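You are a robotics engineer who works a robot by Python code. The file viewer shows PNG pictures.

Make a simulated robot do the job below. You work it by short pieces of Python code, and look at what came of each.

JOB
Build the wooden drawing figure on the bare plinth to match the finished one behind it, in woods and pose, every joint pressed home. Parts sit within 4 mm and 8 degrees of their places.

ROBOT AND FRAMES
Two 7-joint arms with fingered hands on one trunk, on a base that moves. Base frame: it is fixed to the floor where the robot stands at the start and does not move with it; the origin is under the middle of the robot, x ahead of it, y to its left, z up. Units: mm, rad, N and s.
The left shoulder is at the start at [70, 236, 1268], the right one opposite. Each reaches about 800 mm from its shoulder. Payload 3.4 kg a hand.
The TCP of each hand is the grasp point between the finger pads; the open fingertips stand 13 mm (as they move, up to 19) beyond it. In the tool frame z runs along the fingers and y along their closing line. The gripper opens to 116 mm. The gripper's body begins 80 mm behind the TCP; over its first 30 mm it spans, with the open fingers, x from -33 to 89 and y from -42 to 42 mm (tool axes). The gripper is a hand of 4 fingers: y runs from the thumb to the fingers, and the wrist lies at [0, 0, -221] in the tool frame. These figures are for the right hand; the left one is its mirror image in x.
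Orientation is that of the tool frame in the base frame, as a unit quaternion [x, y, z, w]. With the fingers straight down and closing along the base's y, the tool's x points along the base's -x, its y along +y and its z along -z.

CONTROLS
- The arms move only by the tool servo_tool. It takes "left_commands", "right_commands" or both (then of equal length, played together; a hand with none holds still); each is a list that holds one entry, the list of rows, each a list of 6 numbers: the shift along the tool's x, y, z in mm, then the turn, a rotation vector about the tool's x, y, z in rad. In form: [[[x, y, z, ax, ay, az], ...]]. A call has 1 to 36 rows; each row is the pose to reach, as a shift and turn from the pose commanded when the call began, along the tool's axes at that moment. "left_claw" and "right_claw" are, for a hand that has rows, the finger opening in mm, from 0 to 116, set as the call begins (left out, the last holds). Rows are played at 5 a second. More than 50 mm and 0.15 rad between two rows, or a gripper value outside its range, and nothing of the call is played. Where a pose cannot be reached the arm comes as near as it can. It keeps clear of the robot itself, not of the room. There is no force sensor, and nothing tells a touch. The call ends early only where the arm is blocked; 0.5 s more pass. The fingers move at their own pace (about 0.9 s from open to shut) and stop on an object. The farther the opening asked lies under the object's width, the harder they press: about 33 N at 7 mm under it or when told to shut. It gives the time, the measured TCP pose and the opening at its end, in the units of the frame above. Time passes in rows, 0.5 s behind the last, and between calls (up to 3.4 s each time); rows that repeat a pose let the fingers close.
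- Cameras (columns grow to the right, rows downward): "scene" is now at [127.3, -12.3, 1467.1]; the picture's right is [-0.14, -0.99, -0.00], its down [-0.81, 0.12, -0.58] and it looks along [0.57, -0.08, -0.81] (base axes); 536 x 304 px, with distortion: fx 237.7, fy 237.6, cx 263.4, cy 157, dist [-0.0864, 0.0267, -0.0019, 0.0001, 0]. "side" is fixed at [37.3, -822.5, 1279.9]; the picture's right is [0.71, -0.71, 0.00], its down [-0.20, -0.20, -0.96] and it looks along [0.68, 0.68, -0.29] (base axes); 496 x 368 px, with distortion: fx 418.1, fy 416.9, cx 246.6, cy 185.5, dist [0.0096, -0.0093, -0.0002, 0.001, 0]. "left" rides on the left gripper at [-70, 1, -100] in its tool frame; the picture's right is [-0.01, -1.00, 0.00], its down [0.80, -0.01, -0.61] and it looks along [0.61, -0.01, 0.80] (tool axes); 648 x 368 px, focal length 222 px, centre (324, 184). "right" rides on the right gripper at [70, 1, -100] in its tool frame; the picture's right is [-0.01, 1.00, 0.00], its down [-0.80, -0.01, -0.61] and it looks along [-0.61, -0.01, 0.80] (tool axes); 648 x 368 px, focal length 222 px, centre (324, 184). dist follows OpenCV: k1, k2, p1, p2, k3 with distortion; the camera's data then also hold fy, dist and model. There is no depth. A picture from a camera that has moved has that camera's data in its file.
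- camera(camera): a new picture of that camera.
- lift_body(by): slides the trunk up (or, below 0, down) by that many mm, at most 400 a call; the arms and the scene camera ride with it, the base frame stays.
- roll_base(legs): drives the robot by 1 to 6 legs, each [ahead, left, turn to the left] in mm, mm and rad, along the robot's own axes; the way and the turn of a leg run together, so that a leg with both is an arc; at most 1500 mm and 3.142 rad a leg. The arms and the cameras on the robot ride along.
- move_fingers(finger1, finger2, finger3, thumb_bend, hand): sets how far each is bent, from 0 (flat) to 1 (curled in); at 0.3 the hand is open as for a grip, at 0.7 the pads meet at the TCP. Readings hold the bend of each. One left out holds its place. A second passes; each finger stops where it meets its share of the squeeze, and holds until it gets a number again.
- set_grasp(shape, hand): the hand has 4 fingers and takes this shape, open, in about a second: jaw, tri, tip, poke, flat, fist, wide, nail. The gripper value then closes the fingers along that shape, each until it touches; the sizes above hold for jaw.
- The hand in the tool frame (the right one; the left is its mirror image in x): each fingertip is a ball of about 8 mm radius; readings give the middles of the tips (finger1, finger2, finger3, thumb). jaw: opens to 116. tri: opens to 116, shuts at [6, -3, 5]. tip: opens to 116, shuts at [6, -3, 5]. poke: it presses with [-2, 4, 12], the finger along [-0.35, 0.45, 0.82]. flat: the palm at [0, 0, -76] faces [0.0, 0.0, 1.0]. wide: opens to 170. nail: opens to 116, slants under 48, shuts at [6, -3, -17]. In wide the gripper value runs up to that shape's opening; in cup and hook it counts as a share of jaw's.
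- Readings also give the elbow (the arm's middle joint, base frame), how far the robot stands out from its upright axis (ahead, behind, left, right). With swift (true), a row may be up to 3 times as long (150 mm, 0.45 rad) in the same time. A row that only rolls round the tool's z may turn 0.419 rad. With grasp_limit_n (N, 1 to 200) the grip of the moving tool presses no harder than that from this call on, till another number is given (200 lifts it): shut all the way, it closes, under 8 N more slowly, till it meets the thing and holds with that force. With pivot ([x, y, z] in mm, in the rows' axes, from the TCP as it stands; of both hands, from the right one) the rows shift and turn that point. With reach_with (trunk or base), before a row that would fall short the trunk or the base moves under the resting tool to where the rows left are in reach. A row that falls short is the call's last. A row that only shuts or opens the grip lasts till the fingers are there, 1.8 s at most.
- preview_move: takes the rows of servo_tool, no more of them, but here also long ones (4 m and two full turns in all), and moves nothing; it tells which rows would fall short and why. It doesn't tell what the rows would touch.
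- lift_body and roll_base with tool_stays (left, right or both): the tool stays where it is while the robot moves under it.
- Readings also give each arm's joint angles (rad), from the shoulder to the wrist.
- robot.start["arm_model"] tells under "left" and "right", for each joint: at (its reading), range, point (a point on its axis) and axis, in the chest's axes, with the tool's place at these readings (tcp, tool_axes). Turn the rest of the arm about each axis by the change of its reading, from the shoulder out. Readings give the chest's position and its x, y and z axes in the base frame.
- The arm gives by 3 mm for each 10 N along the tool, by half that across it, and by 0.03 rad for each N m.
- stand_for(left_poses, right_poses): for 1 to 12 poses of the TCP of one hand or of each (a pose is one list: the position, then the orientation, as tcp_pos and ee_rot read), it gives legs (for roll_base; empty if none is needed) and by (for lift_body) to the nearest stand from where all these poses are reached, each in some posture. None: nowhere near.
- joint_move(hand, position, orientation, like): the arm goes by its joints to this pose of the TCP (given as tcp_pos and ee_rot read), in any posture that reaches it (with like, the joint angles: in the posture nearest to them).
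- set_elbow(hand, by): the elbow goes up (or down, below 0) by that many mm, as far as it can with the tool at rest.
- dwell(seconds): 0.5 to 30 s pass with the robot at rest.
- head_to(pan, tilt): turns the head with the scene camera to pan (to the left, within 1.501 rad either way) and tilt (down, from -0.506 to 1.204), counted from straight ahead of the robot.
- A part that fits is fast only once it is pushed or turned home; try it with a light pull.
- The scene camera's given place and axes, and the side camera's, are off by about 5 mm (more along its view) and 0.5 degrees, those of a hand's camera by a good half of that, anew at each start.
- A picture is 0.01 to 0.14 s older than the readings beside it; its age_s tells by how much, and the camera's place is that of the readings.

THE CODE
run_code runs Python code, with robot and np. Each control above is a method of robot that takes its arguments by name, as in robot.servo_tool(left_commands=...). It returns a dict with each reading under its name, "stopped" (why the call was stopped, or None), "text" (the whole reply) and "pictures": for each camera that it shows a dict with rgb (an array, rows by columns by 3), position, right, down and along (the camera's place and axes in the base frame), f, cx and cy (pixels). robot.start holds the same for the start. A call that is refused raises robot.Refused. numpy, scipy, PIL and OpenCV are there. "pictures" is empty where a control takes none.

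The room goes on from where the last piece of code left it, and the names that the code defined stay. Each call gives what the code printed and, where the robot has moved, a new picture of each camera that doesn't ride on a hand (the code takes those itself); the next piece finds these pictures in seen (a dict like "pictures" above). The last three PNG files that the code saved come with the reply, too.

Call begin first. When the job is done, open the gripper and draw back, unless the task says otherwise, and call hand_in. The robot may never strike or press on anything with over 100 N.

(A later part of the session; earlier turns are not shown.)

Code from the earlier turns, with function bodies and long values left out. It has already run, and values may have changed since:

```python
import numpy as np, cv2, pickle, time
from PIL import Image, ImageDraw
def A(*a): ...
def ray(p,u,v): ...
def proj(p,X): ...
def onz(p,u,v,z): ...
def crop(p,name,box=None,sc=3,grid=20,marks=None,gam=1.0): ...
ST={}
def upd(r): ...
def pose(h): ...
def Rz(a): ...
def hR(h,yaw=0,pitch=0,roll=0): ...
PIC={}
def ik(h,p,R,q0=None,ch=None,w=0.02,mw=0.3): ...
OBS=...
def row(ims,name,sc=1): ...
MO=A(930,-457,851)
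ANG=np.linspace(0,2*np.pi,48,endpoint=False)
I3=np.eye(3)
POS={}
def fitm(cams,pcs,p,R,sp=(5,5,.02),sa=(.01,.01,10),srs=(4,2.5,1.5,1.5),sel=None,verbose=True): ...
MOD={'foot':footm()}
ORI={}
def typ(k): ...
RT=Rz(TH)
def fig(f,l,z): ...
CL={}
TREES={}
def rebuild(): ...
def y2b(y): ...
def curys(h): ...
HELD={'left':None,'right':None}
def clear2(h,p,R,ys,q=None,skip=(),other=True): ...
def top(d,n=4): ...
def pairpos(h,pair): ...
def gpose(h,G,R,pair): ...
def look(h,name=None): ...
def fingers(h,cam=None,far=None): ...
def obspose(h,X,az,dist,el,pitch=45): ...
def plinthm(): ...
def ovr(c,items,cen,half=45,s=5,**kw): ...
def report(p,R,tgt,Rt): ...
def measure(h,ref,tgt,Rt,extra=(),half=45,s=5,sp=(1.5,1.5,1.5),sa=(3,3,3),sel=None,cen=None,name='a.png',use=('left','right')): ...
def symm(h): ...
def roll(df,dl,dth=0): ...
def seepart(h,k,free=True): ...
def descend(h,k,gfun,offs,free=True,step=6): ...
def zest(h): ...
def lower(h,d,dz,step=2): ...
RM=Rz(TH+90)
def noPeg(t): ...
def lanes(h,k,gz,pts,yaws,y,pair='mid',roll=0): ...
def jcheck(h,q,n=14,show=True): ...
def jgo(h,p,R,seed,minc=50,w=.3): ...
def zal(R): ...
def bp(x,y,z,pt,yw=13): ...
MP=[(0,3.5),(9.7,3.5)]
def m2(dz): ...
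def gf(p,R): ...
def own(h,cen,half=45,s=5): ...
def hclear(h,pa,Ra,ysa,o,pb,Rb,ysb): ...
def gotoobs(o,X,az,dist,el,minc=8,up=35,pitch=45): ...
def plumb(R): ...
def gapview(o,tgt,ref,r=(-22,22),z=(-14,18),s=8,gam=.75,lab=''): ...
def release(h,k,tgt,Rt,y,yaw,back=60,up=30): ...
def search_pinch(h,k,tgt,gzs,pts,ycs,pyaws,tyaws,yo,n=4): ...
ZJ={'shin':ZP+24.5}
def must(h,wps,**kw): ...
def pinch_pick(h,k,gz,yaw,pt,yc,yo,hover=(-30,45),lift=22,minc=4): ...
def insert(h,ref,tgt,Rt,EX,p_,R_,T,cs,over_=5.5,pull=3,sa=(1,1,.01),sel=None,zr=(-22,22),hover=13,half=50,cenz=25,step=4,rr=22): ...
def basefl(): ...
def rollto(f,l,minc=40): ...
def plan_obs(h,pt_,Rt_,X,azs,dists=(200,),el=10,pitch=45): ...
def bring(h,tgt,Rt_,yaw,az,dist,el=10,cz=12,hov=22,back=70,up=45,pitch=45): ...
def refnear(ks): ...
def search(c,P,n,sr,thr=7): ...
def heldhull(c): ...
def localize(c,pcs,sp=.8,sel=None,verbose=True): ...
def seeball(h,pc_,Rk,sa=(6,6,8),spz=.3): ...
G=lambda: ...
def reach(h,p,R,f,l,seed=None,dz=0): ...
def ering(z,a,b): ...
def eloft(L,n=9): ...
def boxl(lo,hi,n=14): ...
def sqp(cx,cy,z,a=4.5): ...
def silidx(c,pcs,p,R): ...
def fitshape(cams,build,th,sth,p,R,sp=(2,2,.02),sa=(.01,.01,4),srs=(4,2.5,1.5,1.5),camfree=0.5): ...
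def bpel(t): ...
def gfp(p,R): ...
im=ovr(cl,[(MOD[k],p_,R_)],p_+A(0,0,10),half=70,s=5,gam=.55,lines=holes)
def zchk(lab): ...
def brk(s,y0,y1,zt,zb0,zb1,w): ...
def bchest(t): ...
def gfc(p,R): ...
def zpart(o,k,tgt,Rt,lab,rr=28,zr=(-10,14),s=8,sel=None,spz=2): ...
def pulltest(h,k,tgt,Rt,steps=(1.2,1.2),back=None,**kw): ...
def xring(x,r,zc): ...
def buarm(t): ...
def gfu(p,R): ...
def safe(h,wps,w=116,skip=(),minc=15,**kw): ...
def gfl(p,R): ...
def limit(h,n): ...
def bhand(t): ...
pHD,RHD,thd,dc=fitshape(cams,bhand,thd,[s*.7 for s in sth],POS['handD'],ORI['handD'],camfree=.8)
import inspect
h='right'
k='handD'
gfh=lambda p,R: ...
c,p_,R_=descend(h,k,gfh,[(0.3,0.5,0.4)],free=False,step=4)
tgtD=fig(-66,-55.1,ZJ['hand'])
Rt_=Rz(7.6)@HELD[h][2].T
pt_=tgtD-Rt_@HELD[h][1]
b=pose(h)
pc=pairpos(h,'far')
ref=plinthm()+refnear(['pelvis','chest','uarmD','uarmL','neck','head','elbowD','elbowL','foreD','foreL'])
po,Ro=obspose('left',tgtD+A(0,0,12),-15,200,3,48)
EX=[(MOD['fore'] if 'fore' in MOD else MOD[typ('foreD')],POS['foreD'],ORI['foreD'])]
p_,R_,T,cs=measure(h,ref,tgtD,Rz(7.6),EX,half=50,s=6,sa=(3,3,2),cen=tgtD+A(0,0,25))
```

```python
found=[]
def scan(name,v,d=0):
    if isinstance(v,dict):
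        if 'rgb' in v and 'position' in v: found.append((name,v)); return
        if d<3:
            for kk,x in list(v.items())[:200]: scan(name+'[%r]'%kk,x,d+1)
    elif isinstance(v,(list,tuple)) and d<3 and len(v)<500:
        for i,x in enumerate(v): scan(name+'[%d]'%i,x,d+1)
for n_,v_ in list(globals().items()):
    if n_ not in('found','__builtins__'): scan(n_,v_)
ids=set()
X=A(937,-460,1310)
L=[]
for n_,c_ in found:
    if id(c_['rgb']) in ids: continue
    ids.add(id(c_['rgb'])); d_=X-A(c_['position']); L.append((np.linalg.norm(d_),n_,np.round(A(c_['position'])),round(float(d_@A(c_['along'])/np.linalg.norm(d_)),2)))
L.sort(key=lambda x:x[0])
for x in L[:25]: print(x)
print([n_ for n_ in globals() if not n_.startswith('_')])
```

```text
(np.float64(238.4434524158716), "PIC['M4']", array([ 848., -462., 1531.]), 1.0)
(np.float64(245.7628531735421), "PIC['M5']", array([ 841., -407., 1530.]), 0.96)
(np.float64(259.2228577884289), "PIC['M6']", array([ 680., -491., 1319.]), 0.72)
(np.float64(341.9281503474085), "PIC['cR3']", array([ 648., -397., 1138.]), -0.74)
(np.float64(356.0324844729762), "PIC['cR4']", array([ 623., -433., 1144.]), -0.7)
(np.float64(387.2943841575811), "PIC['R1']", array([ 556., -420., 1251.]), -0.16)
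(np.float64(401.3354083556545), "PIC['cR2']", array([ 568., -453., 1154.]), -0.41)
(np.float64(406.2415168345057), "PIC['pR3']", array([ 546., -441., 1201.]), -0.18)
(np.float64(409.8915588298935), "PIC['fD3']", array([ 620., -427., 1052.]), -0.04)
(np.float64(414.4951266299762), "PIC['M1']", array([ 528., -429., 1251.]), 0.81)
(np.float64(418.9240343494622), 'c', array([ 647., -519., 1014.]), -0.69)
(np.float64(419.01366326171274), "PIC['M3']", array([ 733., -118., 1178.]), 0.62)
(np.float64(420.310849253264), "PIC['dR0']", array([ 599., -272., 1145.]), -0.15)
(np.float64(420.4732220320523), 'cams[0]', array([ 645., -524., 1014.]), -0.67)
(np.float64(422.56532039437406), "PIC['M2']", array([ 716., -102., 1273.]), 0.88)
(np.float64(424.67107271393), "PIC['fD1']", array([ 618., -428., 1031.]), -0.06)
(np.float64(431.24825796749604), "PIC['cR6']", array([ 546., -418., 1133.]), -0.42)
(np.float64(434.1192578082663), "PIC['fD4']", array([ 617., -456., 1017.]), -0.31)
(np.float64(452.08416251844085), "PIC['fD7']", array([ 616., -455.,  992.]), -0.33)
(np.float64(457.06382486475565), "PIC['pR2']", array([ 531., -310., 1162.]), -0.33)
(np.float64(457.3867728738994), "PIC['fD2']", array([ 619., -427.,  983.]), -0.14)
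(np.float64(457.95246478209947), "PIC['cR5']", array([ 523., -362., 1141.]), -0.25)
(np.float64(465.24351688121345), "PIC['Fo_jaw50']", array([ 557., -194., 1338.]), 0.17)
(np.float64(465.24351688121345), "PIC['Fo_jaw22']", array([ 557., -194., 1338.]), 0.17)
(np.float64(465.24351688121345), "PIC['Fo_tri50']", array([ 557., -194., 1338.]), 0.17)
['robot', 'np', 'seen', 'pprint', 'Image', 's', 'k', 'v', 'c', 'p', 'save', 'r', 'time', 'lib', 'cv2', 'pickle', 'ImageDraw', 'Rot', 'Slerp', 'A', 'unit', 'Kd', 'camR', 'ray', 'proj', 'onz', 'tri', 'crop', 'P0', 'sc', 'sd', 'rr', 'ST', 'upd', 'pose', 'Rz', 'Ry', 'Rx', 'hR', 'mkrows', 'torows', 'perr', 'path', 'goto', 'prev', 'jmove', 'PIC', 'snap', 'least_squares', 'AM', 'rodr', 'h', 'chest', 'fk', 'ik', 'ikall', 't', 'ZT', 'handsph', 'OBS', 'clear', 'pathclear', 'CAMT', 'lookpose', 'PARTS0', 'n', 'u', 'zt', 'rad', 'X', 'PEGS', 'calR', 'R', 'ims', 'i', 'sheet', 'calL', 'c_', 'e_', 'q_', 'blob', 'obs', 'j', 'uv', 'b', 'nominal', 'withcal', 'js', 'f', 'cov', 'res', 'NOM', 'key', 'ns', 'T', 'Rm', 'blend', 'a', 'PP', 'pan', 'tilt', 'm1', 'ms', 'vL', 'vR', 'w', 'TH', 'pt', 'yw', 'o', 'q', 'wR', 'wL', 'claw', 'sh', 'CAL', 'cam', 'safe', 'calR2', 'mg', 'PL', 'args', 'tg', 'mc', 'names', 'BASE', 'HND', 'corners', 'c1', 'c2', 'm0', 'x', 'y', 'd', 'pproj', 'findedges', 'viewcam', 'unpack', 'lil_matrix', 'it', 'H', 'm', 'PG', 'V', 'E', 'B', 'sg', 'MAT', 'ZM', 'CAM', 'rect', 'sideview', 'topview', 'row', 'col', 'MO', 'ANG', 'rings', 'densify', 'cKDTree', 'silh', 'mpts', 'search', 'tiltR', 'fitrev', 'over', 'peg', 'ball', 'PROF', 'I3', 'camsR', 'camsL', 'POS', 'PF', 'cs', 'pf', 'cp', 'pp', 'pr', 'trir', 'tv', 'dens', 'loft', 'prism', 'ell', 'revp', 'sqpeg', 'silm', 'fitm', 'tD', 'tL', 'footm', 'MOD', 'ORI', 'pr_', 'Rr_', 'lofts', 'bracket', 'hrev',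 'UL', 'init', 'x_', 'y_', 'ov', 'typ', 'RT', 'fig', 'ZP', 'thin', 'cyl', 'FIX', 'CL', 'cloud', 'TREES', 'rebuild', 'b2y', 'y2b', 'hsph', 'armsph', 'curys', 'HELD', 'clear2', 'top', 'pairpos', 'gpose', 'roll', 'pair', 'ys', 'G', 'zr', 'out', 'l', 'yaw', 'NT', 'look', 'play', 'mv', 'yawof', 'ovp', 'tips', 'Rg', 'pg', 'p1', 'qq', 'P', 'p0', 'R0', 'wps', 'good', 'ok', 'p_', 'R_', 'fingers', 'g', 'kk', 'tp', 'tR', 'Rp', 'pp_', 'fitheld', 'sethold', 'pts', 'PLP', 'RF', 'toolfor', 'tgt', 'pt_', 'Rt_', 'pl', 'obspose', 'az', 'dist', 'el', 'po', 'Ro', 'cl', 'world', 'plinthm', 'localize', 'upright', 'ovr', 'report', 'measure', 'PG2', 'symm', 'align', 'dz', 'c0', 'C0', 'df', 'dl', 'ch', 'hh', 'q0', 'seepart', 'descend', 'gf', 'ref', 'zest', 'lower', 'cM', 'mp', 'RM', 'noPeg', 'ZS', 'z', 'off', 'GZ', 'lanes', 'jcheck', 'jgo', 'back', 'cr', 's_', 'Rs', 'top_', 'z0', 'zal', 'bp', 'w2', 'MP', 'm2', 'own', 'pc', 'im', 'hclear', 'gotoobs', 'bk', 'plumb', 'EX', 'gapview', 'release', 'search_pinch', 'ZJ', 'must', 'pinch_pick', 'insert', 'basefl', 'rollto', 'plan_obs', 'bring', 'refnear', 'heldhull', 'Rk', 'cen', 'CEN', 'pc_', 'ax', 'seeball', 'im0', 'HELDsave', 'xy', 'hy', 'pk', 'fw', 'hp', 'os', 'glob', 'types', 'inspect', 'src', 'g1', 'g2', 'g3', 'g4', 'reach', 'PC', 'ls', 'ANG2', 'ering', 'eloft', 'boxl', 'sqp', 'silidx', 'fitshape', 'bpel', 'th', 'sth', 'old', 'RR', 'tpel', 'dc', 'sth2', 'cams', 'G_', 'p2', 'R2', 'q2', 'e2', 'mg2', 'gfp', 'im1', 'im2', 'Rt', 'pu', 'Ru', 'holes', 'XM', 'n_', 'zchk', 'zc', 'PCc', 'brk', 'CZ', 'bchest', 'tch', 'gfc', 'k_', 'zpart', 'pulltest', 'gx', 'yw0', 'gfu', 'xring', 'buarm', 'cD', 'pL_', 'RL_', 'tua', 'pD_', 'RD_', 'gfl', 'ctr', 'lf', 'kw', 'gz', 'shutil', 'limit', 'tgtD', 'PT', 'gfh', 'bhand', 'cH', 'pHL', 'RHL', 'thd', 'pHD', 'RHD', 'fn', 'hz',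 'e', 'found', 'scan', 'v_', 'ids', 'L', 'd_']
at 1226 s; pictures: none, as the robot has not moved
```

```python
print(MO, ANG, MP if not isinstance(MP,dict) else {k_:np.round(v_,1) for k_,v_ in MP.items()}, RM)
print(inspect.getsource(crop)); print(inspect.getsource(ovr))
```

```text
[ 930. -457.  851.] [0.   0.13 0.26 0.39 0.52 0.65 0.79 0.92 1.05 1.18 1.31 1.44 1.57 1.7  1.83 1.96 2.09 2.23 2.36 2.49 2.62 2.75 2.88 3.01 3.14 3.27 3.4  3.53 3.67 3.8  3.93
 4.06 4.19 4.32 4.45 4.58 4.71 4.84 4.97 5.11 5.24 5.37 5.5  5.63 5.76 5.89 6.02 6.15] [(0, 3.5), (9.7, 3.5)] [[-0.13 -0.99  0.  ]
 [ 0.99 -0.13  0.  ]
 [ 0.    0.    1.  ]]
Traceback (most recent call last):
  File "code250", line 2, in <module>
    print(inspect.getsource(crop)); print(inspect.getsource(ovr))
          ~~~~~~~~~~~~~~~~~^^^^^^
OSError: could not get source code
at 1226 s; pictures: none, as the robot has not moved
```

```python
Mc=A(937,-460,0)
hD=Mc+RM@A(66,55.1,ZJ['hand']); hL=Mc+RM@A(0,-121.1,ZJ['hand'])
ims=[];ims2=[]
for n_ in ['M2','M4','M5','M6']:
    c_=PIC[n_]
    try:
        ims.append(ovr(c_,[],hD+A(0,0,20),half=35,s=5)); ims2.append(ovr(c_,[],hL+A(0,0,20),half=35,s=5))
    except Exception as e: print(n_,e)
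row(ims,'a.png'); row(ims2,'b.png')
```

```text
at 1226 s; pictures: a.png, b.png
```

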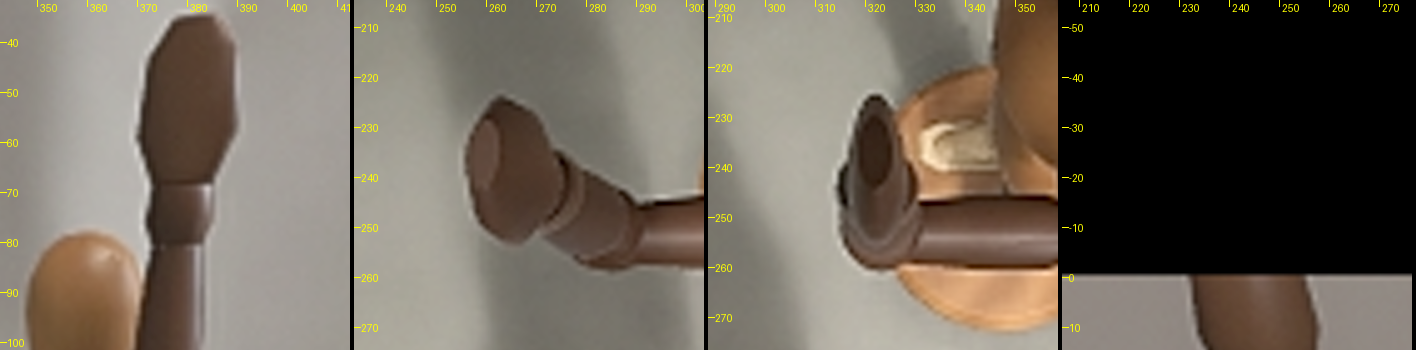

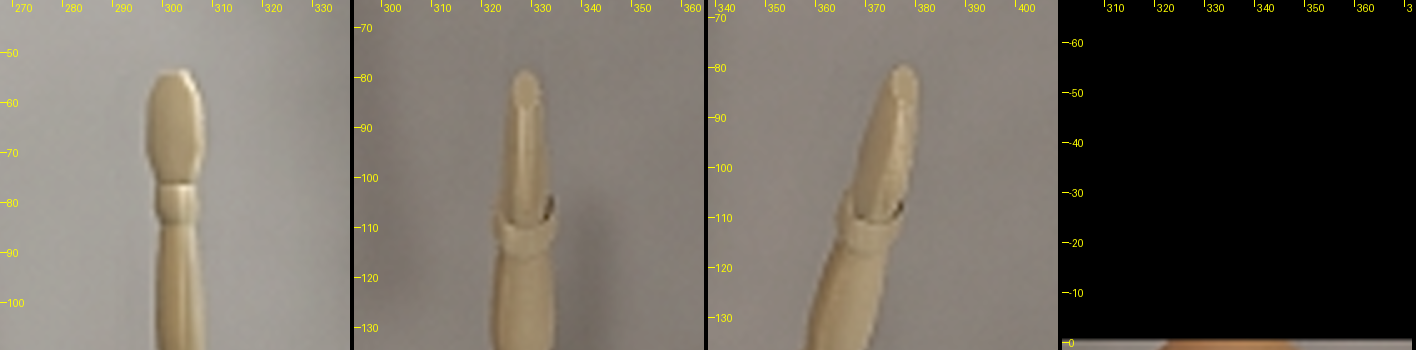

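```python
p_,R_,T,cs=insert(h,ref,tgtD,Rz(7.6),EX,p_,R_,T,cs,over_=2.5,pull=0,sa=(1,1,.5),half=45,cenz=20,zr=(-18,22),rr=20)
```

```text
in hand [-30.13  -0.18  30.91]
right at [ 504.  -177.7 1338.8] err [ 1.11  0.46 -0.43] [-0.17 -0.17  0.06] w 53.6
loc left [ 0.96 -0.52 -0.78]
loc right [ 0.3   0.49 -0.99]
fit [ 505.75 -195.83 1300.66] yaw 7.6 tilt [-0.13  0.26] n [77, 56] med 0.24 sd [0.28 0.24 0.26 0.62 0.51 0.95]
offset f,l,z [ 0.77 -0.11 13.76] rot about f,l,z [-0.27 -0.09  0.02]
right at [ 502.8 -177.9 1330.1] err [-0.42 -0.21  0.56] [0. 0. 0.] w 53.6
loc left [ 0.9  -0.52 -0.75]
loc right [ 0.24  0.66 -1.11]
fit [ 504.44 -195.94 1292.6 ] yaw 7.8 tilt [-0.12  0.28] n [72, 55] med 0.30 sd [0.34 0.25 0.44 0.7  0.6  0.96]
offset f,l,z [-0.54 -0.05  5.7 ] rot about f,l,z [-0.29 -0.08  0.18]
right at [ 501.6 -177.3 1323.5] err [-1.2  0.6  1.6] [ 0.37  0.45 -0.09] w 53.6
loc left [ 0.62 -0.47 -0.67]
loc right [-0.34  0.53 -1.64]
fit [ 503.82 -195.5  1287.38] yaw 7.7 tilt [-0.08  0.34] n [74, 47] med 0.26 sd [0.31 0.28 0.37 0.7  0.55 0.96]
offset f,l,z [-1.09  0.48  0.48] rot about f,l,z [-0.35 -0.03  0.12]
PRESSED [-1.09  0.48  0.48] [ 501.74 -177.6  1325.93]
right at [ 501.9 -177.2 1324. ] err [ 0.3  0.1 -2. ] [-0.23 -0.09 -0.01] w 53.6
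at 1232 s; pictures: scene, side, a.png, b.png
```

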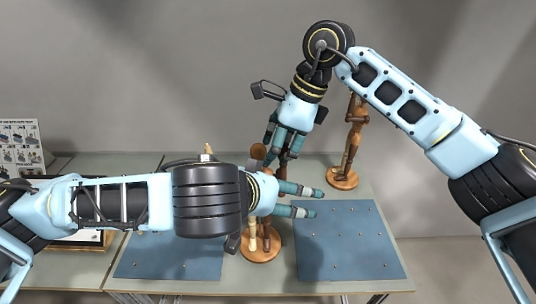

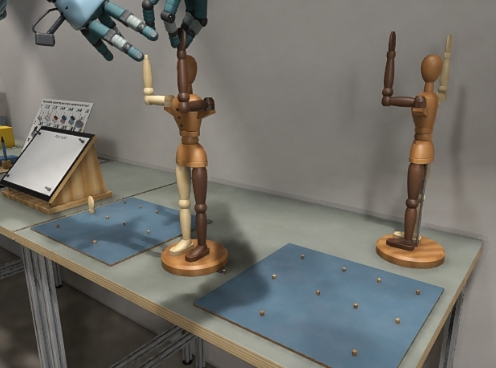

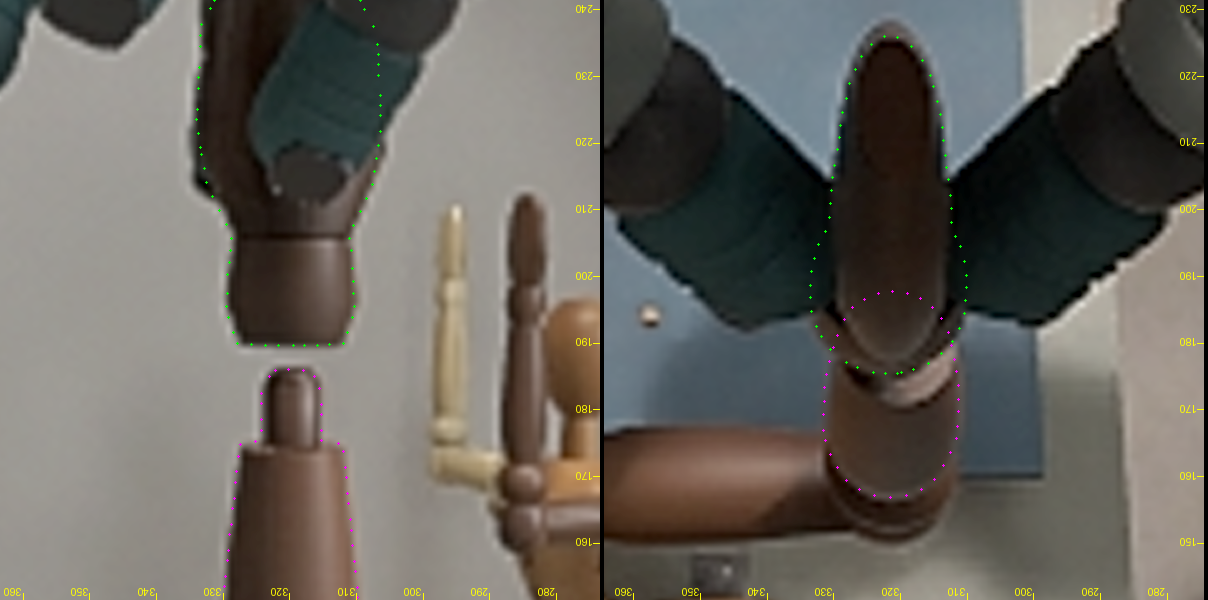

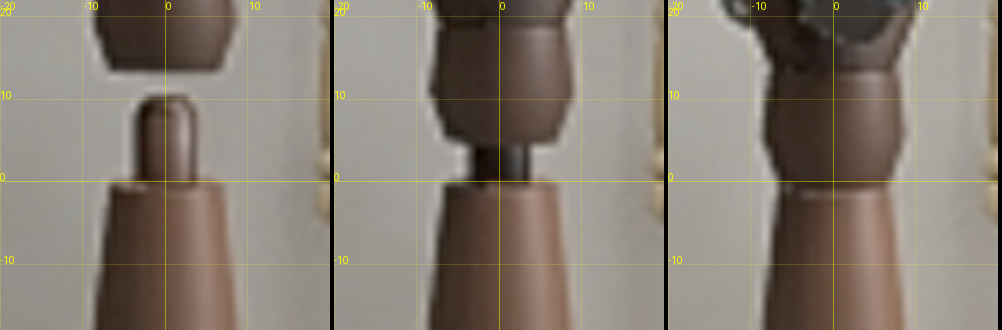

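```python
limit(h,2); fingers(h,far=y2b(22)); 
im0=zpart('left',k,tgtD,Rz(7.6),'open',rr=20,zr=(-18,30),s=8)
fingers(h,far=.72)
pulltest(h,k,tgtD,Rz(7.6),steps=(1.5,1.5,1.5),back=4.5,rr=20,zr=(-18,30),s=8)
row([im0],'a.png')
```

```text
tips [[19.4, 34.1, 4.8], [-18.6, 14.1, 4.5], [-19.7, -13.7, 4.7], [17.9, -34.8, 3.7]] bend [0.52, 0.66, 0.66, 0.52] w 53.6 None
open [-0.27 -0.11  1.2 ]
tips [[19.4, 34.1, 4.8], [-19.0, 12.7, 4.1], [-19.4, -12.4, 4.4], [17.9, -34.8, 3.7]] bend [0.52, 0.67, 0.67, 0.52] w 53.6 None
cmd 0 [-0.22 -0.03  1.16]
right at [ 503.1 -177.9 1326.8] err [ 0.6 -0.3  1.7] [-0.07  0.06  0.1 ] w 53.6
cmd 1.5 [-0.17  0.14  1.31]
right at [ 502.8 -177.8 1327.1] err [-0.3  0.1 -1.2] [-0.19 -0.01 -0.01] w 53.6
cmd 3.0 [-0.2   0.18  1.49]
right at [ 502.6 -178.4 1329.2] err [-0.2 -0.6  0.6] [ 0.33  0.04 -0.08] w 53.6
cmd 4.5 [-0.19  0.04  1.7 ]
right at [ 503.3 -177.5 1323.3] err [ 0.7  0.9 -1.4] [-0.07 -0.11  0.15] w 53.6
at 1238 s; pictures: scene, side, b.png, a.png
```

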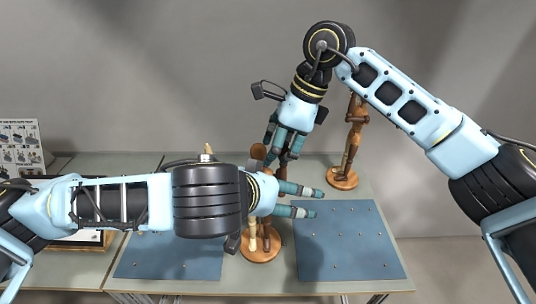

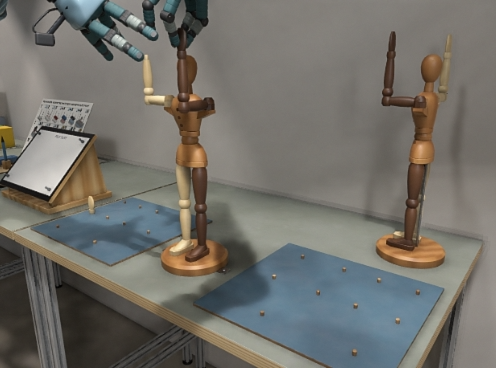

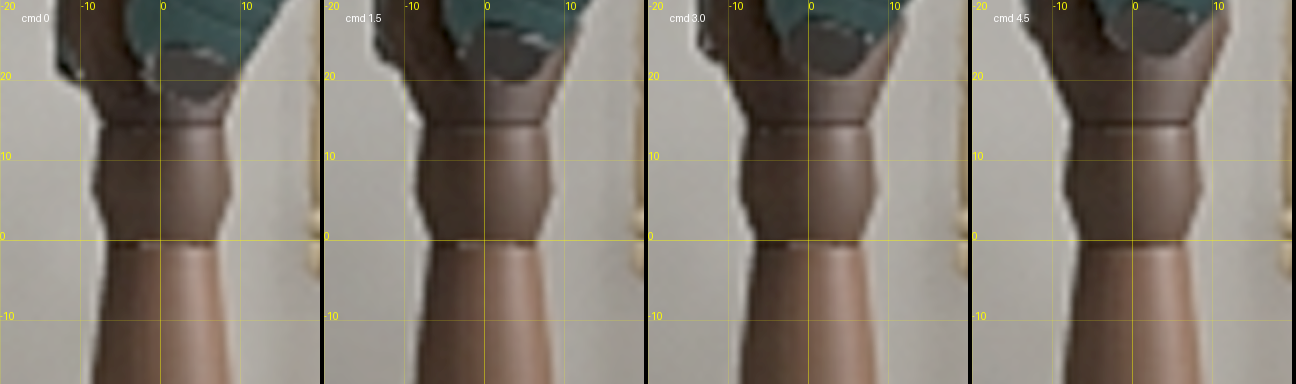

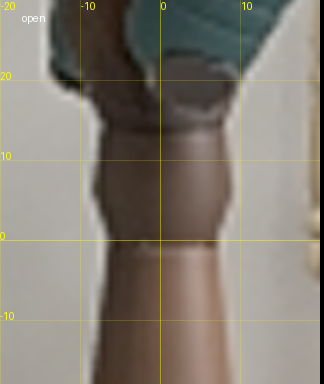

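```python
print(ST['right_fingertips'])
limit(h,200); print(ST['right_fingertips'])
fingers(h,far=y2b(26))
HELD[h]=None; POS[k],ORI[k]=tgtD.copy(),Rz(7.6); rebuild()
b=pose(h); must(h,[(b[0]+A(0,0,20),b[1]),(b[0]+A(0,-5,45),b[1])],minc=1.5,hold=1,step=10)
ref2=ref
cs=[localize(look(x),ref) for x in('left','right')]
p,R=fitm(cs,MOD['hand'],tgtD,Rz(7.6),sp=(1.5,1.5,1.5),sa=(2,2,5),srs=(3,2,1.5)); report(p,R,tgtD,Rz(7.6))
row([ovr(c,[(MOD['hand'],tgtD,Rz(7.6))]+EX,tgtD+A(0,0,20),half=50,s=6) for c in cs],'a.png')
```

```text
[[19.4, 34.1, 4.8], [-19.0, 12.1, 4.1], [-17.8, -11.7, 4.0], [17.9, -34.8, 3.7]]
[[19.4, 34.1, 4.8], [-19.0, 12.1, 4.1], [-17.8, -11.7, 4.0], [17.9, -34.8, 3.7]]
tips [[19.4, 34.1, 4.8], [-18.6, 27.1, 4.3], [-18.4, -27.2, 4.4], [17.9, -34.8, 3.7]] bend [0.52, 0.57, 0.57, 0.52] w 53.6 None
clear [('handD', 13.5), ('foreD', 26.7), ('head', 40.3), ('otherarm', 41.0)] ikerr 0.0 margin 0.31 q [ 1.69  0.37 -1.21  1.28 -1.36  1.7  -2.15]
right at [ 501.7 -181.5 1369. ] err [-1.5  1.   1.2] [ 0.16  0.01 -0.  ] w 53.6
   q [1.613, 0.346, -1.08, 1.302, -1.464, 1.777, -2.124]
loc left [ 0.91 -0.52 -0.76]
loc right [ 0.28  1.42 -0.91]
fit [ 504.53 -195.81 1288.08] yaw 7.7 tilt [-0.51  0.09] n [97, 51] med 0.27 sd [0.49 0.34 0.31 0.73 1.06 2.84]
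offset f,l,z [-0.44  0.07  1.18] rot about f,l,z [-0.15 -0.49  0.12]
at 1240 s; pictures: scene, side, a.png
```

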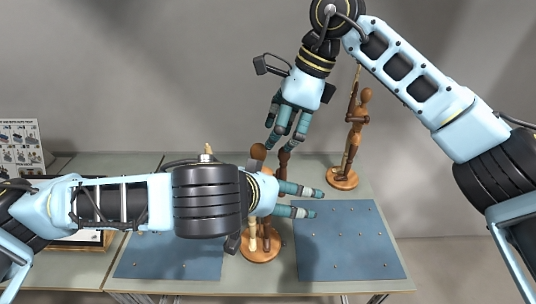

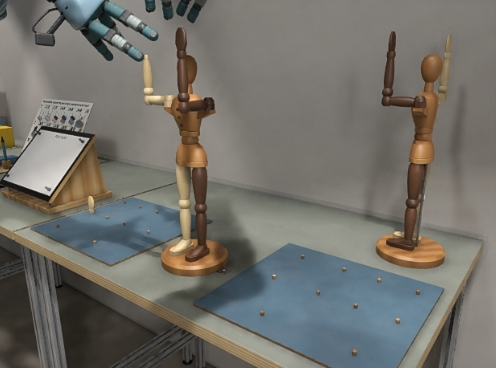

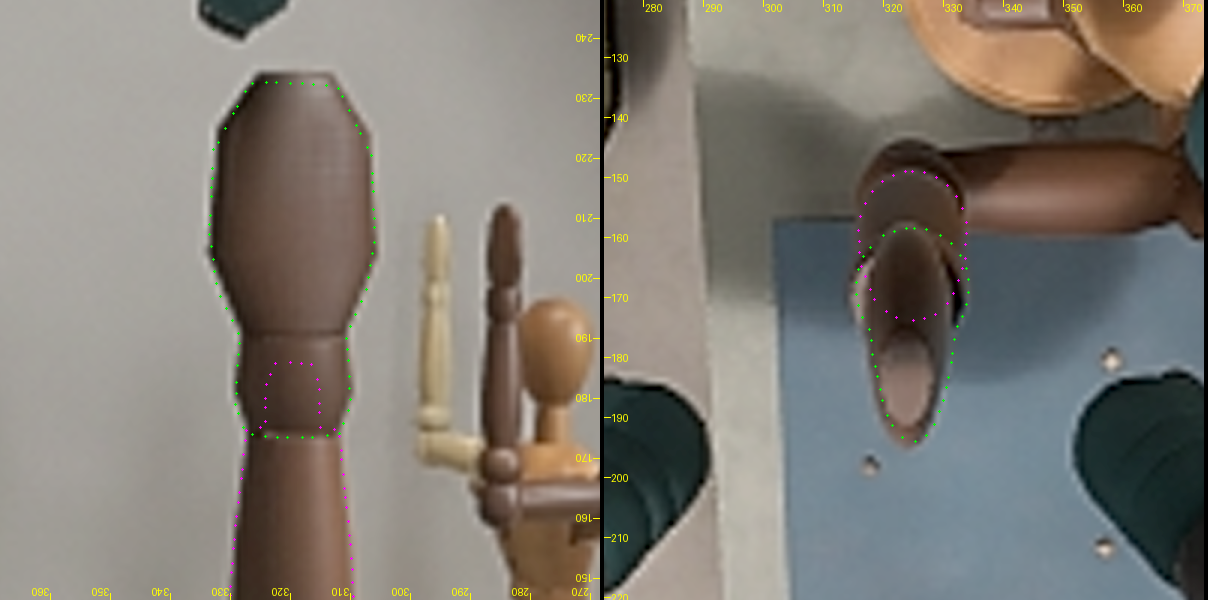

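```python
thd2=thd.copy(); thd2[5]+=1.4; thd2[3]+=0.6; MOD['hand']=bhand(thd2); CL.pop('hand',None); rebuild()
b=pose('right'); must('right',[(b[0]+A(0,-30,40),b[1]),(A(510,-380,1440),hR('right',50,35,0))],minc=10,hold=1,step=25)
b=pose('left'); must('left',[(b[0]+A(-25,25,50),b[1]),(A(380,40,1470),hR('left',-35,50,180)),(A(460,130,1480),hR('left',-20,50,180))],minc=20,hold=1,step=30)
for hh,p0,yw0 in(('left',A(460,130,1480),-20),('right',A(510,-400,1450),20)):
    q=A(ST[hh+'_joint angles'])
    for r_ in ((135,90,45,0) if hh=='left' else (0,45,90,135,180)):
        q,e,mg=ik(hh,p0,hR(hh,yw0,50,r_),q,w=.1); print(hh,r_,q,'%.1f %.2f'%(e,mg))
```

```text
clear [('handD', 28.4), ('otherarm', 54.5), ('foreD', 66.5), ('head', 85.8)] ikerr 0.0 margin 0.24 q [ 1.88  1.13 -1.27  1.8  -1.3   1.48 -1.55]
right at [ 513.2 -381.2 1442.4] err [ 3.2 -1.2  2.4] [ 0.02 -0.06  0.  ] w 53.6
   q [1.58, 1.061, -0.897, 1.805, -1.424, 1.616, -1.518]
clear [('handD', 107.6), ('head', 109.1), ('foreL', 109.5), ('foreD', 114.5)] ikerr 0.0 margin 0.07 q [ 1.46  1.26 -0.74  1.89  1.63 -1.4  -1.4 ]
left at [ 459.6  125.2 1479.3] err [-0.4 -4.8 -0.7] [-0.24  0.04 -0.2 ] w 170.0
   q [1.316, 1.197, -0.555, 1.906, 1.574, -1.475, -1.384]
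left 135 [ 1.32  1.19 -0.56  1.89  1.56 -1.48 -0.61] 0.0 0.53
left 90 [ 1.32  1.19 -0.56  1.89  1.56 -1.48  0.17] 0.0 0.53
left 45 [ 1.32  1.19 -0.56  1.89  1.56 -1.48  0.96] 0.0 0.53
left 0 [ 1.31  1.19 -0.56  1.89  1.56 -1.48  1.74] 0.0 0.53
right 0 [ 1.52  1.25 -0.87  2.17 -1.77  1.44 -0.89] 0.0 0.34
right 45 [ 1.5   1.24 -0.85  2.17 -1.78  1.45 -0.11] 0.0 0.34
right 90 [ 1.47  1.24 -0.82  2.17 -1.78  1.46  0.67] 0.0 0.34
right 135 [ 1.44  1.23 -0.79  2.17 -1.79  1.47  1.46] 0.0 0.34
right 180 [ 1.41  1.22 -0.75  2.17 -1.8   1.48  2.24] 0.0 0.34
at 1248 s; pictures: scene, side
```

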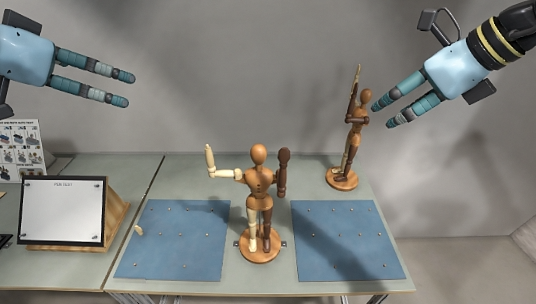

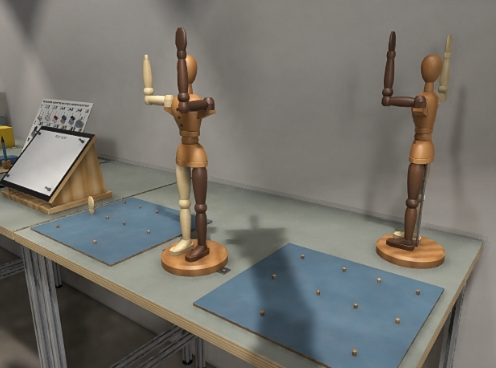

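```python
upd(robot.set_grasp(shape='jaw',hand='left'))
pL0=A(460,130,1480); pR0=A(510,-400,1470)
must('left',[(pL0,hR('left',-20,50,90))],minc=20,hold=0,ast=.14)
must('left',[(pL0,hR('left',-20,50,0))],minc=20,hold=0,ast=.14)
must('right',[(pR0,hR('right',30,50,0))],minc=20,hold=0,step=25)
must('right',[(pR0,hR('right',30,50,90))],minc=20,hold=0,ast=.14)
must('right',[(pR0,hR('right',30,50,180))],minc=20,hold=0,ast=.14)
upd(robot.set_grasp(shape='wide',hand='right'))
h='left';k='handL'
gfh=lambda p,R: gpose(h,p+A(0,0,27),hR(h,-82.4,20),'far')
pg,Rg=gfh(POS[k],I3); print(pg, RT.T@(POS[k]-fig(0,0,0)))
print(top(clear2(h,pg,Rg,(34,24),None,other=False),5))
for (f,l) in [(-490,120),(-490,200),(-520,200),(-490,60)]:
    for dz in (-130,-90):
        q,e,mg=reach(h,pg,Rg,f,l,dz=dz,seed=[1.01,.89,-1.03,1.51,1.6,-1.46,2.6]); print(f,l,dz,q,'%.1f %.2f'%(e,mg))
```

```text
clear [('foreL', 209.7), ('elbowL', 257.3), ('uarmL', 269.4), ('head', 275.3)] ikerr 0.0 margin 0.53 q [ 1.32  1.19 -0.56  1.89  1.56 -1.48  0.17]
left at [ 458.7  131.8 1477.8] err [-1.3  1.8 -2.2] [ 0.12 -0.17  0.02] w 114.9
   q [1.283, 1.206, -0.527, 1.908, 1.567, -1.471, 0.173]
clear [('foreL', 208.6), ('elbowL', 251.6), ('uarmL', 264.9), ('head', 278.5)] ikerr 0.0 margin 0.52 q [ 1.3   1.18 -0.53  1.89  1.55 -1.49  1.74]
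left at [ 459.1  128.7 1480.2] err [-0.9 -1.3  0.2] [-0.15 -0.09  0.11] w 114.9
   q [1.281, 1.19, -0.513, 1.902, 1.562, -1.487, 1.747]
clear [('handD', 177.8), ('foreD', 209.2), ('elbowD', 253.3), ('head', 259.0)] ikerr 0.0 margin 0.44 q [ 1.54  1.27 -0.84  2.07 -1.6   1.39 -1.14]
right at [ 508.1 -402.1 1470.6] err [-1.9 -2.1  0.6] [ 0.1   0.19 -0.13] w 53.6
   q [1.536, 1.276, -0.831, 2.086, -1.592, 1.393, -1.127]
clear [('handD', 203.5), ('foreD', 233.1), ('elbowD', 274.9), ('head', 285.0)] ikerr 0.0 margin 0.44 q [ 1.53  1.26 -0.83  2.07 -1.6   1.39  0.43]
right at [ 510.2 -399.2 1469.4] err [ 0.2  0.8 -0.6] [ 0.01 -0.27  0.01] w 53.6
   q [1.503, 1.258, -0.798, 2.087, -1.614, 1.401, 0.447]
clear [('handD', 198.6), ('foreD', 227.2), ('elbowD', 268.9), ('head', 281.2)] ikerr 0.0 margin 0.44 q [ 1.49  1.25 -0.79  2.07 -1.61  1.41  2.  ]
right at [ 510.4 -402.5 1470.7] err [ 0.4 -2.5  0.7] [-0.02  0.05 -0.09] w 53.6
   q [1.506, 1.257, -0.801, 2.08, -1.609, 1.407, 2.014]
[535.54 296.01 893.93] [ 29.7  444.59 856.11]
[('easel', -7.6), ('handL', 10.2), ('table', 18.6), ('mpegs', 48.5), ('rod', inf)]
-490 120 -130 [ 0.89  0.89 -1.08  1.21  1.56 -1.29  0.17] 0.0 0.72
-490 120 -90 [ 0.85  0.82 -1.1   1.09  1.55 -1.23  0.1 ] 0.0 0.78
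-490 200 -130 [ 0.92  0.8  -1.16  1.32  1.49 -1.25  0.39] 0.0 0.76
-490 200 -90 [ 0.88  0.74 -1.18  1.21  1.48 -1.18  0.32] 0.0 0.83
-520 200 -130 [ 0.98  0.69 -1.15  1.13  1.5  -1.27  0.3 ] 0.0 0.73
-520 200 -90 [ 0.94  0.62 -1.17  1.    1.49 -1.21  0.22] 0.0 0.80
-490 60 -130 [ 0.89  0.91 -1.03  1.05  1.59 -1.34 -0.01] 0.0 0.67
-490 60 -90 [ 0.86  0.83 -1.05  0.91  1.59 -1.28 -0.1 ] 0.0 0.73
at 1264 s; pictures: scene, side
```

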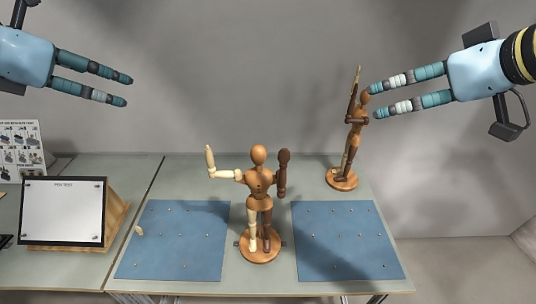

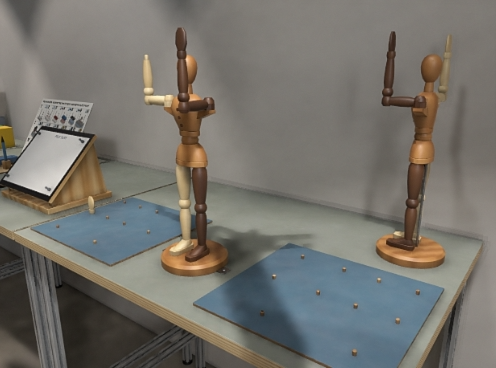

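```python
E_=TREES['easel'].data; Ef=(E_-fig(0,0,0))@RT; print(Ef.min(0),Ef.max(0))
for pt in (20,12,8,4,0,-5):
    pg,Rg=gpose(h,POS[k]+A(0,0,27),hR(h,-82.4,pt),'far')
    q,e,mg=reach(h,pg,Rg,-490,200,dz=-130,seed=[.92,.8,-1.16,1.32,1.49,-1.25,.39])
    print(pt,top(clear2(h,pg,Rg,(34,24),None,other=False),3),q,'%.1f %.2f'%(e,mg))
    tgtL=fig(0,121.1,ZJ['hand']); pg2,Rg2=gpose(h,tgtL+A(0,0,27),hR(h,-82.4,pt),'far')
    q,e,mg=reach(h,pg2,Rg2,-570,60,dz=0,seed=[1.6,.4,-1.2,1.3,1.3,-1.6,2.1]); print('     place',q,'%.1f %.2f'%(e,mg),top(clear2(h,pg2,Rg2,(34,24),None,other=False),3))
c=seen['scene']; 
im=Image.fromarray(c['rgb']).crop((0,150,240,304)).resize((1200,770),Image.BICUBIC); im.save('a.png')
```

```text
Traceback (most recent call last):
  File "code257", line 1, in <module>
    E_=TREES['easel'].data; Ef=(E_-fig(0,0,0))@RT; print(Ef.min(0),Ef.max(0))
       ~~~~~^^^^^^^^^
KeyError: 'easel'
at 1264 s; pictures: none, as the robot has not moved
```

```python
print(OBS.keys() if isinstance(OBS,dict) else OBS); print(OBS['easel'] if isinstance(OBS,dict) else '')
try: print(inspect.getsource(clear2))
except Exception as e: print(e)
for pt in (20,12,8,4,0,-5):
    pg,Rg=gpose(h,POS[k]+A(0,0,27),hR(h,-82.4,pt),'far')
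    q,e,mg=reach(h,pg,Rg,-490,200,dz=-130,seed=[.92,.8,-1.16,1.32,1.49,-1.25,.39])
    print(pt,top(clear2(h,pg,Rg,(34,24),None,other=False),3),q,'%.1f %.2f'%(e,mg))
    tgtL=fig(0,121.1,ZJ['hand']); pg2,Rg2=gpose(h,tgtL+A(0,0,27),hR(h,-82.4,pt),'far')
    q,e,mg=reach(h,pg2,Rg2,-570,60,dz=0,seed=[1.6,.4,-1.2,1.3,1.3,-1.6,2.1]); print('     place',q,'%.1f %.2f'%(e,mg),top(clear2(h,pg2,Rg2,(34,24),None,other=False),3))
c=seen['scene']; 
im=Image.fromarray(c['rgb']).crop((0,110,240,304)).resize((1200,970),Image.BICUBIC); im.save('a.png')
```

```text
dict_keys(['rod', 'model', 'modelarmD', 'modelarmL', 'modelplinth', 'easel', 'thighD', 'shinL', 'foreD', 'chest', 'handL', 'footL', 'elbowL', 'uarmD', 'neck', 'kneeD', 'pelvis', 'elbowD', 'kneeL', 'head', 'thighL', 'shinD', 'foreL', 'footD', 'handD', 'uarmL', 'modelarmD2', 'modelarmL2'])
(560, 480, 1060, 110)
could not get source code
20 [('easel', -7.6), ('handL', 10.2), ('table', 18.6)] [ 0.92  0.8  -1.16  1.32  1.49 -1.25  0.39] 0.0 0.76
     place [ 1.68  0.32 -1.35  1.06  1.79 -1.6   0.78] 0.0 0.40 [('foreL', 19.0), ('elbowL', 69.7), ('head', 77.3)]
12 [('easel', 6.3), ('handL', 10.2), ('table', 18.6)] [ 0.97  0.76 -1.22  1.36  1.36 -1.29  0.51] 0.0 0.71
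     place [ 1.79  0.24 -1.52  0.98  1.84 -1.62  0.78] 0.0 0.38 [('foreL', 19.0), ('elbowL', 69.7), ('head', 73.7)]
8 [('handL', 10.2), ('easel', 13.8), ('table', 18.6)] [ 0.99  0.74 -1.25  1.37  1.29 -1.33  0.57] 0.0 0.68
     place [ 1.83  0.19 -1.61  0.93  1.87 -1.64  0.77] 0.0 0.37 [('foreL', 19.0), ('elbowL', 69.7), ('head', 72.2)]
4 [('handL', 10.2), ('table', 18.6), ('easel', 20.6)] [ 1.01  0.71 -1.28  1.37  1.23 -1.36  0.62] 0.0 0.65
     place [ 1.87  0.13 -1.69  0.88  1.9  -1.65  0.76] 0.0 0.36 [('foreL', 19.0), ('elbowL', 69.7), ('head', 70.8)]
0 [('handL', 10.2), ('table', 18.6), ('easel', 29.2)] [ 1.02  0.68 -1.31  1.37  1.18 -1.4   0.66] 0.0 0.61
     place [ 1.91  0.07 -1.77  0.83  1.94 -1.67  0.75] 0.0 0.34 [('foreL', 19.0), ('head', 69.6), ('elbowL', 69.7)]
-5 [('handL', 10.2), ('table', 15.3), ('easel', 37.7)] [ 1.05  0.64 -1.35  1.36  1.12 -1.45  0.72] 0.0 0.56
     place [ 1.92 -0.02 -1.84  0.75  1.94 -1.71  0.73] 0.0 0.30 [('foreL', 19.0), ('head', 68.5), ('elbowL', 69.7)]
at 1264 s; pictures: a.png
```

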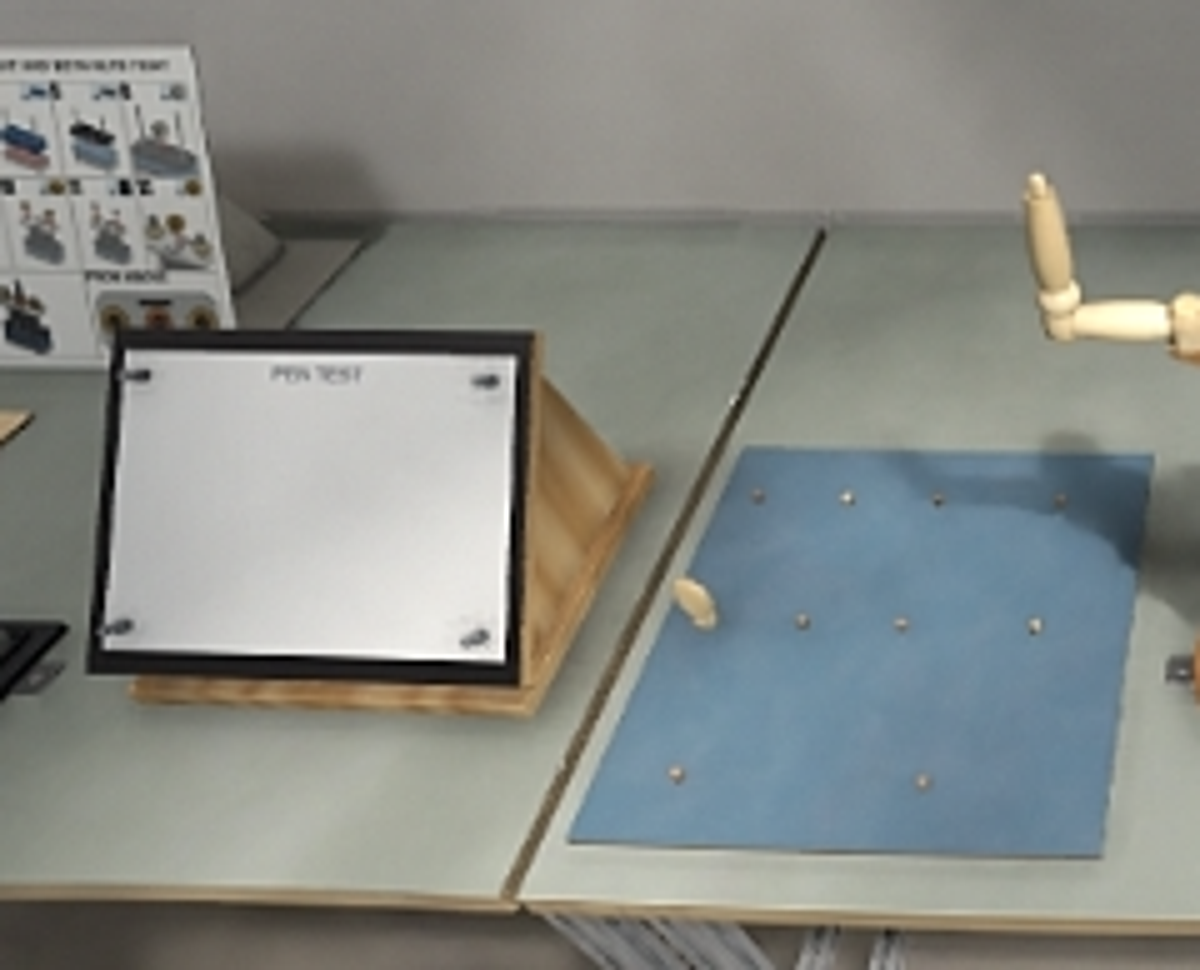

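```python
c=seen['scene']
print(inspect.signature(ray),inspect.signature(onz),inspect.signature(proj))
def F(p): return np.round(RT.T@(A(p)-fig(0,0,0)),1)
for uv in [(106,252),(131,204),(26,250)]:
    print(uv,F(onz(c,uv,851.)))
print('handL foot',F(onz(c,(141,235),856.)))
for z in (950,1000,1020,1040,1060): print(z,F(onz(c,(108,176.6),z)),F(onz(c,(23,176.6),z)))
print('sheet top',[F(onz(c,(38,119),z)) for z in (1000,1050,1100)], F(onz(c,(48,183),851.)))
```

```text
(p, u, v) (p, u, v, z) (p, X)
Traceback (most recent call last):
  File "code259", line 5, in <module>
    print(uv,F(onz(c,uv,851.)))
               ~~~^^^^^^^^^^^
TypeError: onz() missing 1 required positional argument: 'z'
at 1264 s; pictures: none, as the robot has not moved
```

```python
for uv in [(106,252),(131,204),(26,250)]:
    print(uv,F(onz(c,*uv,851.)))
print('handL foot',F(onz(c,141,235,856.)))
for z in (950,1000,1020,1040,1060): print(z,F(onz(c,108,176.6,z)),F(onz(c,23,176.6,z)))
print('sheet top',[F(onz(c,38,119,z)) for z in (1000,1050,1100)], F(onz(c,48,183,851.)))
```

```text
(106, 252) [-46.6 550.9 851. ]
(131, 204) [172.2 547.8 851. ]
(26, 250) [-47.8 856.2 851. ]
handL foot [ 22.8 444.9 856. ]
950 [236.3 638.7 950. ] [ 231.7 1023.5  950. ]
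1000 [ 186.5  591.2 1000. ] [ 182.2  948.  1000. ]
1020 [ 166.6  572.3 1020. ] [ 162.5  917.8 1020. ]
1040 [ 146.7  553.3 1040. ] [ 142.7  887.7 1040. ]
1060 [ 126.8  534.4 1060. ] [ 122.9  857.5 1060. ]
sheet top [array([ 627. , 1224.4, 1000. ]), array([ 542.5, 1127.2, 1050. ]), array([ 458.1, 1030. , 1100. ])] [ 288.3 1011.6  851. ]
at 1264 s; pictures: none, as the robot has not moved
```

```python
must('right',[(A(480,-520,1560),hR('right',30,50,180))],minc=20,hold=0,step=30)
rollto(-492,100)
upd(robot.lift_body(by=-110)); print(ST['chest position'],F(pose('left')[0]),F(pose('right')[0]))
PT=10
gfh=lambda p,R: gpose(h,p+A(0,0,27),hR(h,-82.4,PT),'far')
pg,Rg=gfh(POS[k],I3)
fingers(h,cam=y2b(34),far=y2b(26))
must(h,[(pg+A(0,-20,330),hR(h,-60,25)),(pg+A(0,-10,110),Rg)],minc=15,hold=2,step=30)
c=look(h); p,R=fitm([c],MOD['hand'],POS[k],ORI[k],srs=(5,3,2,1.5),sa=(.01,.01,.01)); print(p-POS[k])
row([c['rgb'],ovr(c,[(MOD['hand'],p,R)],p+A(0,0,25),half=40,s=4.6)],'a.png')
```

```text
clear [('handD', 195.8), ('foreD', 227.6), ('elbowD', 273.4), ('head', 284.3)] ikerr 0.0 margin 0.34 q [ 1.7   1.35 -0.7   1.76 -1.4   1.67  1.69]
right at [ 480.5 -518.8 1558.3] err [ 0.5  1.2 -1.7] [-0.13  0.23  0.04] w 167.7
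   q [1.655, 1.344, -0.644, 1.778, -1.405, 1.679, 1.702]
roll clear [('foreL', 207.6), ('handD', 239.1), ('elbowL', 254.6), ('uarmL', 269.2)]
base 60.6 -103.5 0.129 fig [-494.15   95.48    0.  ] None chest z 1416.7
[62.8, -102.6, 1307.6] [  25.4  379.  1370.8] [ -41.9 -263.  1448.9]
tips [[-18.7, 35.4, 5.1], [19.2, 30.5, 5.5], [19.4, -29.8, 6.2], [-19.2, -34.8, 5.0]] bend [0.51, 0.54, 0.54, 0.52] w 54.3 None
clear [('easel', 45.4), ('handL', 80.9), ('table', 128.6), ('mpegs', 131.2)] ikerr 0.0 margin 0.27 q [ 1.12  0.98 -1.2   1.41  1.49 -1.46  0.38]
left at [536.3 285.4 999.4] err [ 0.55  1.01 -1.54] [ 0.09 -0.15 -0.1 ] w 53.6
   q [0.934, 0.925, -0.916, 1.417, 1.353, -1.566, 0.358]
fit [533.85 311.97 856.11] yaw 7.6 tilt [-0. -0.] n [46] med 0.22 sd [0.25 0.46 0.04 0.02 0.02 0.02]
[ 0.47 -0.18  0.  ]
at 1275 s; pictures: scene, side, a.png
```

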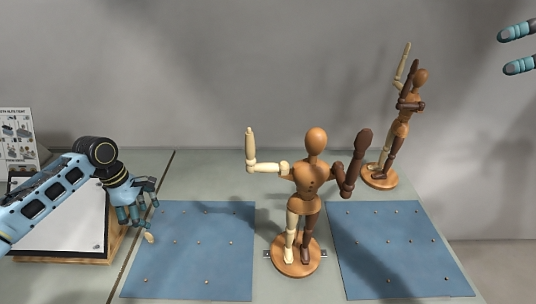

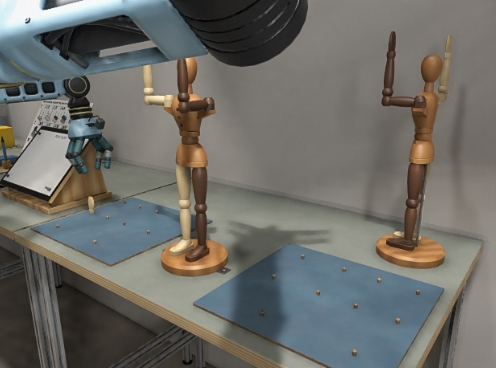

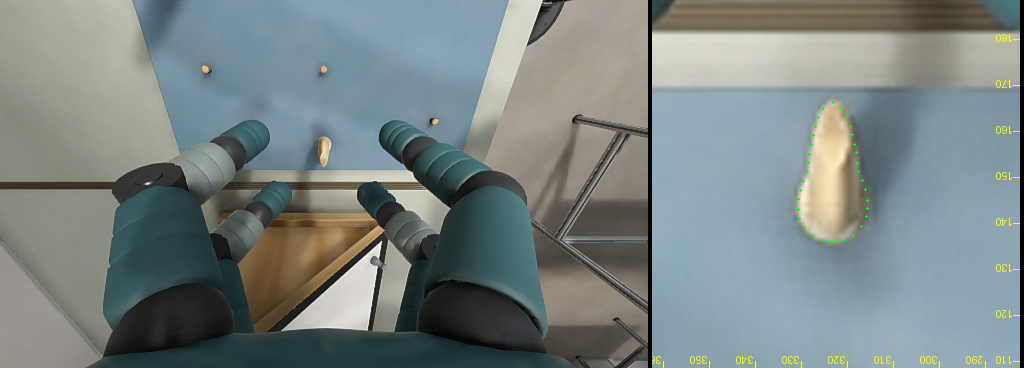

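```python
POS[k]=p.copy(); rebuild()
c,p_,R_=descend(h,k,gfh,[(0,-5,45),(0,-2,15),(0,0,0)],free=False,step=8)
pc=pairpos(h,'far'); row([own(h,pc,45,4.5), ovr(c,[(MOD['hand'],p_,R_)],p_+A(0,0,25),half=45,s=4.5)],'a.png')
```

```text
fit [533.85 312.01 856.11] yaw 7.6 tilt [-0. -0.] n [45] med 0.20 sd [0.25 0.43 0.04 0.02 0.02 0.02]
left at [533.  290.5 936.4] err [-3.21  1.25  0.46] [ 0.09 -0.15 -0.1 ] w 53.6
fit [533.02 312.59 856.11] yaw 7.6 tilt [-0. -0.] n [67] med 0.21 sd [0.17 0.27 0.04 0.02 0.02 0.02]
left at [535.5 292.4 906.6] err [ 0.12 -0.44  0.66] [-0.26  0.14 -0.2 ] w 53.6
fit [533.44 312.94 856.11] yaw 7.6 tilt [-0. -0.] n [85] med 0.41 sd [0.15 0.39 0.04 0.02 0.02 0.02]
left at [533.9 295.3 889.3] err [-1.91  0.12 -1.64] [-0.26  0.14 -0.2 ] w 53.6
fit [533.04 312.21 856.11] yaw 7.6 tilt [-0. -0.] n [96] med 0.29 sd [0.11 0.27 0.04 0.02 0.02 0.02]
grasp error (tool axes) [ 1.33 -1.05  0.55] world [-1.2   1.06 -0.77]
at 1280 s; pictures: scene, side, a.png
```

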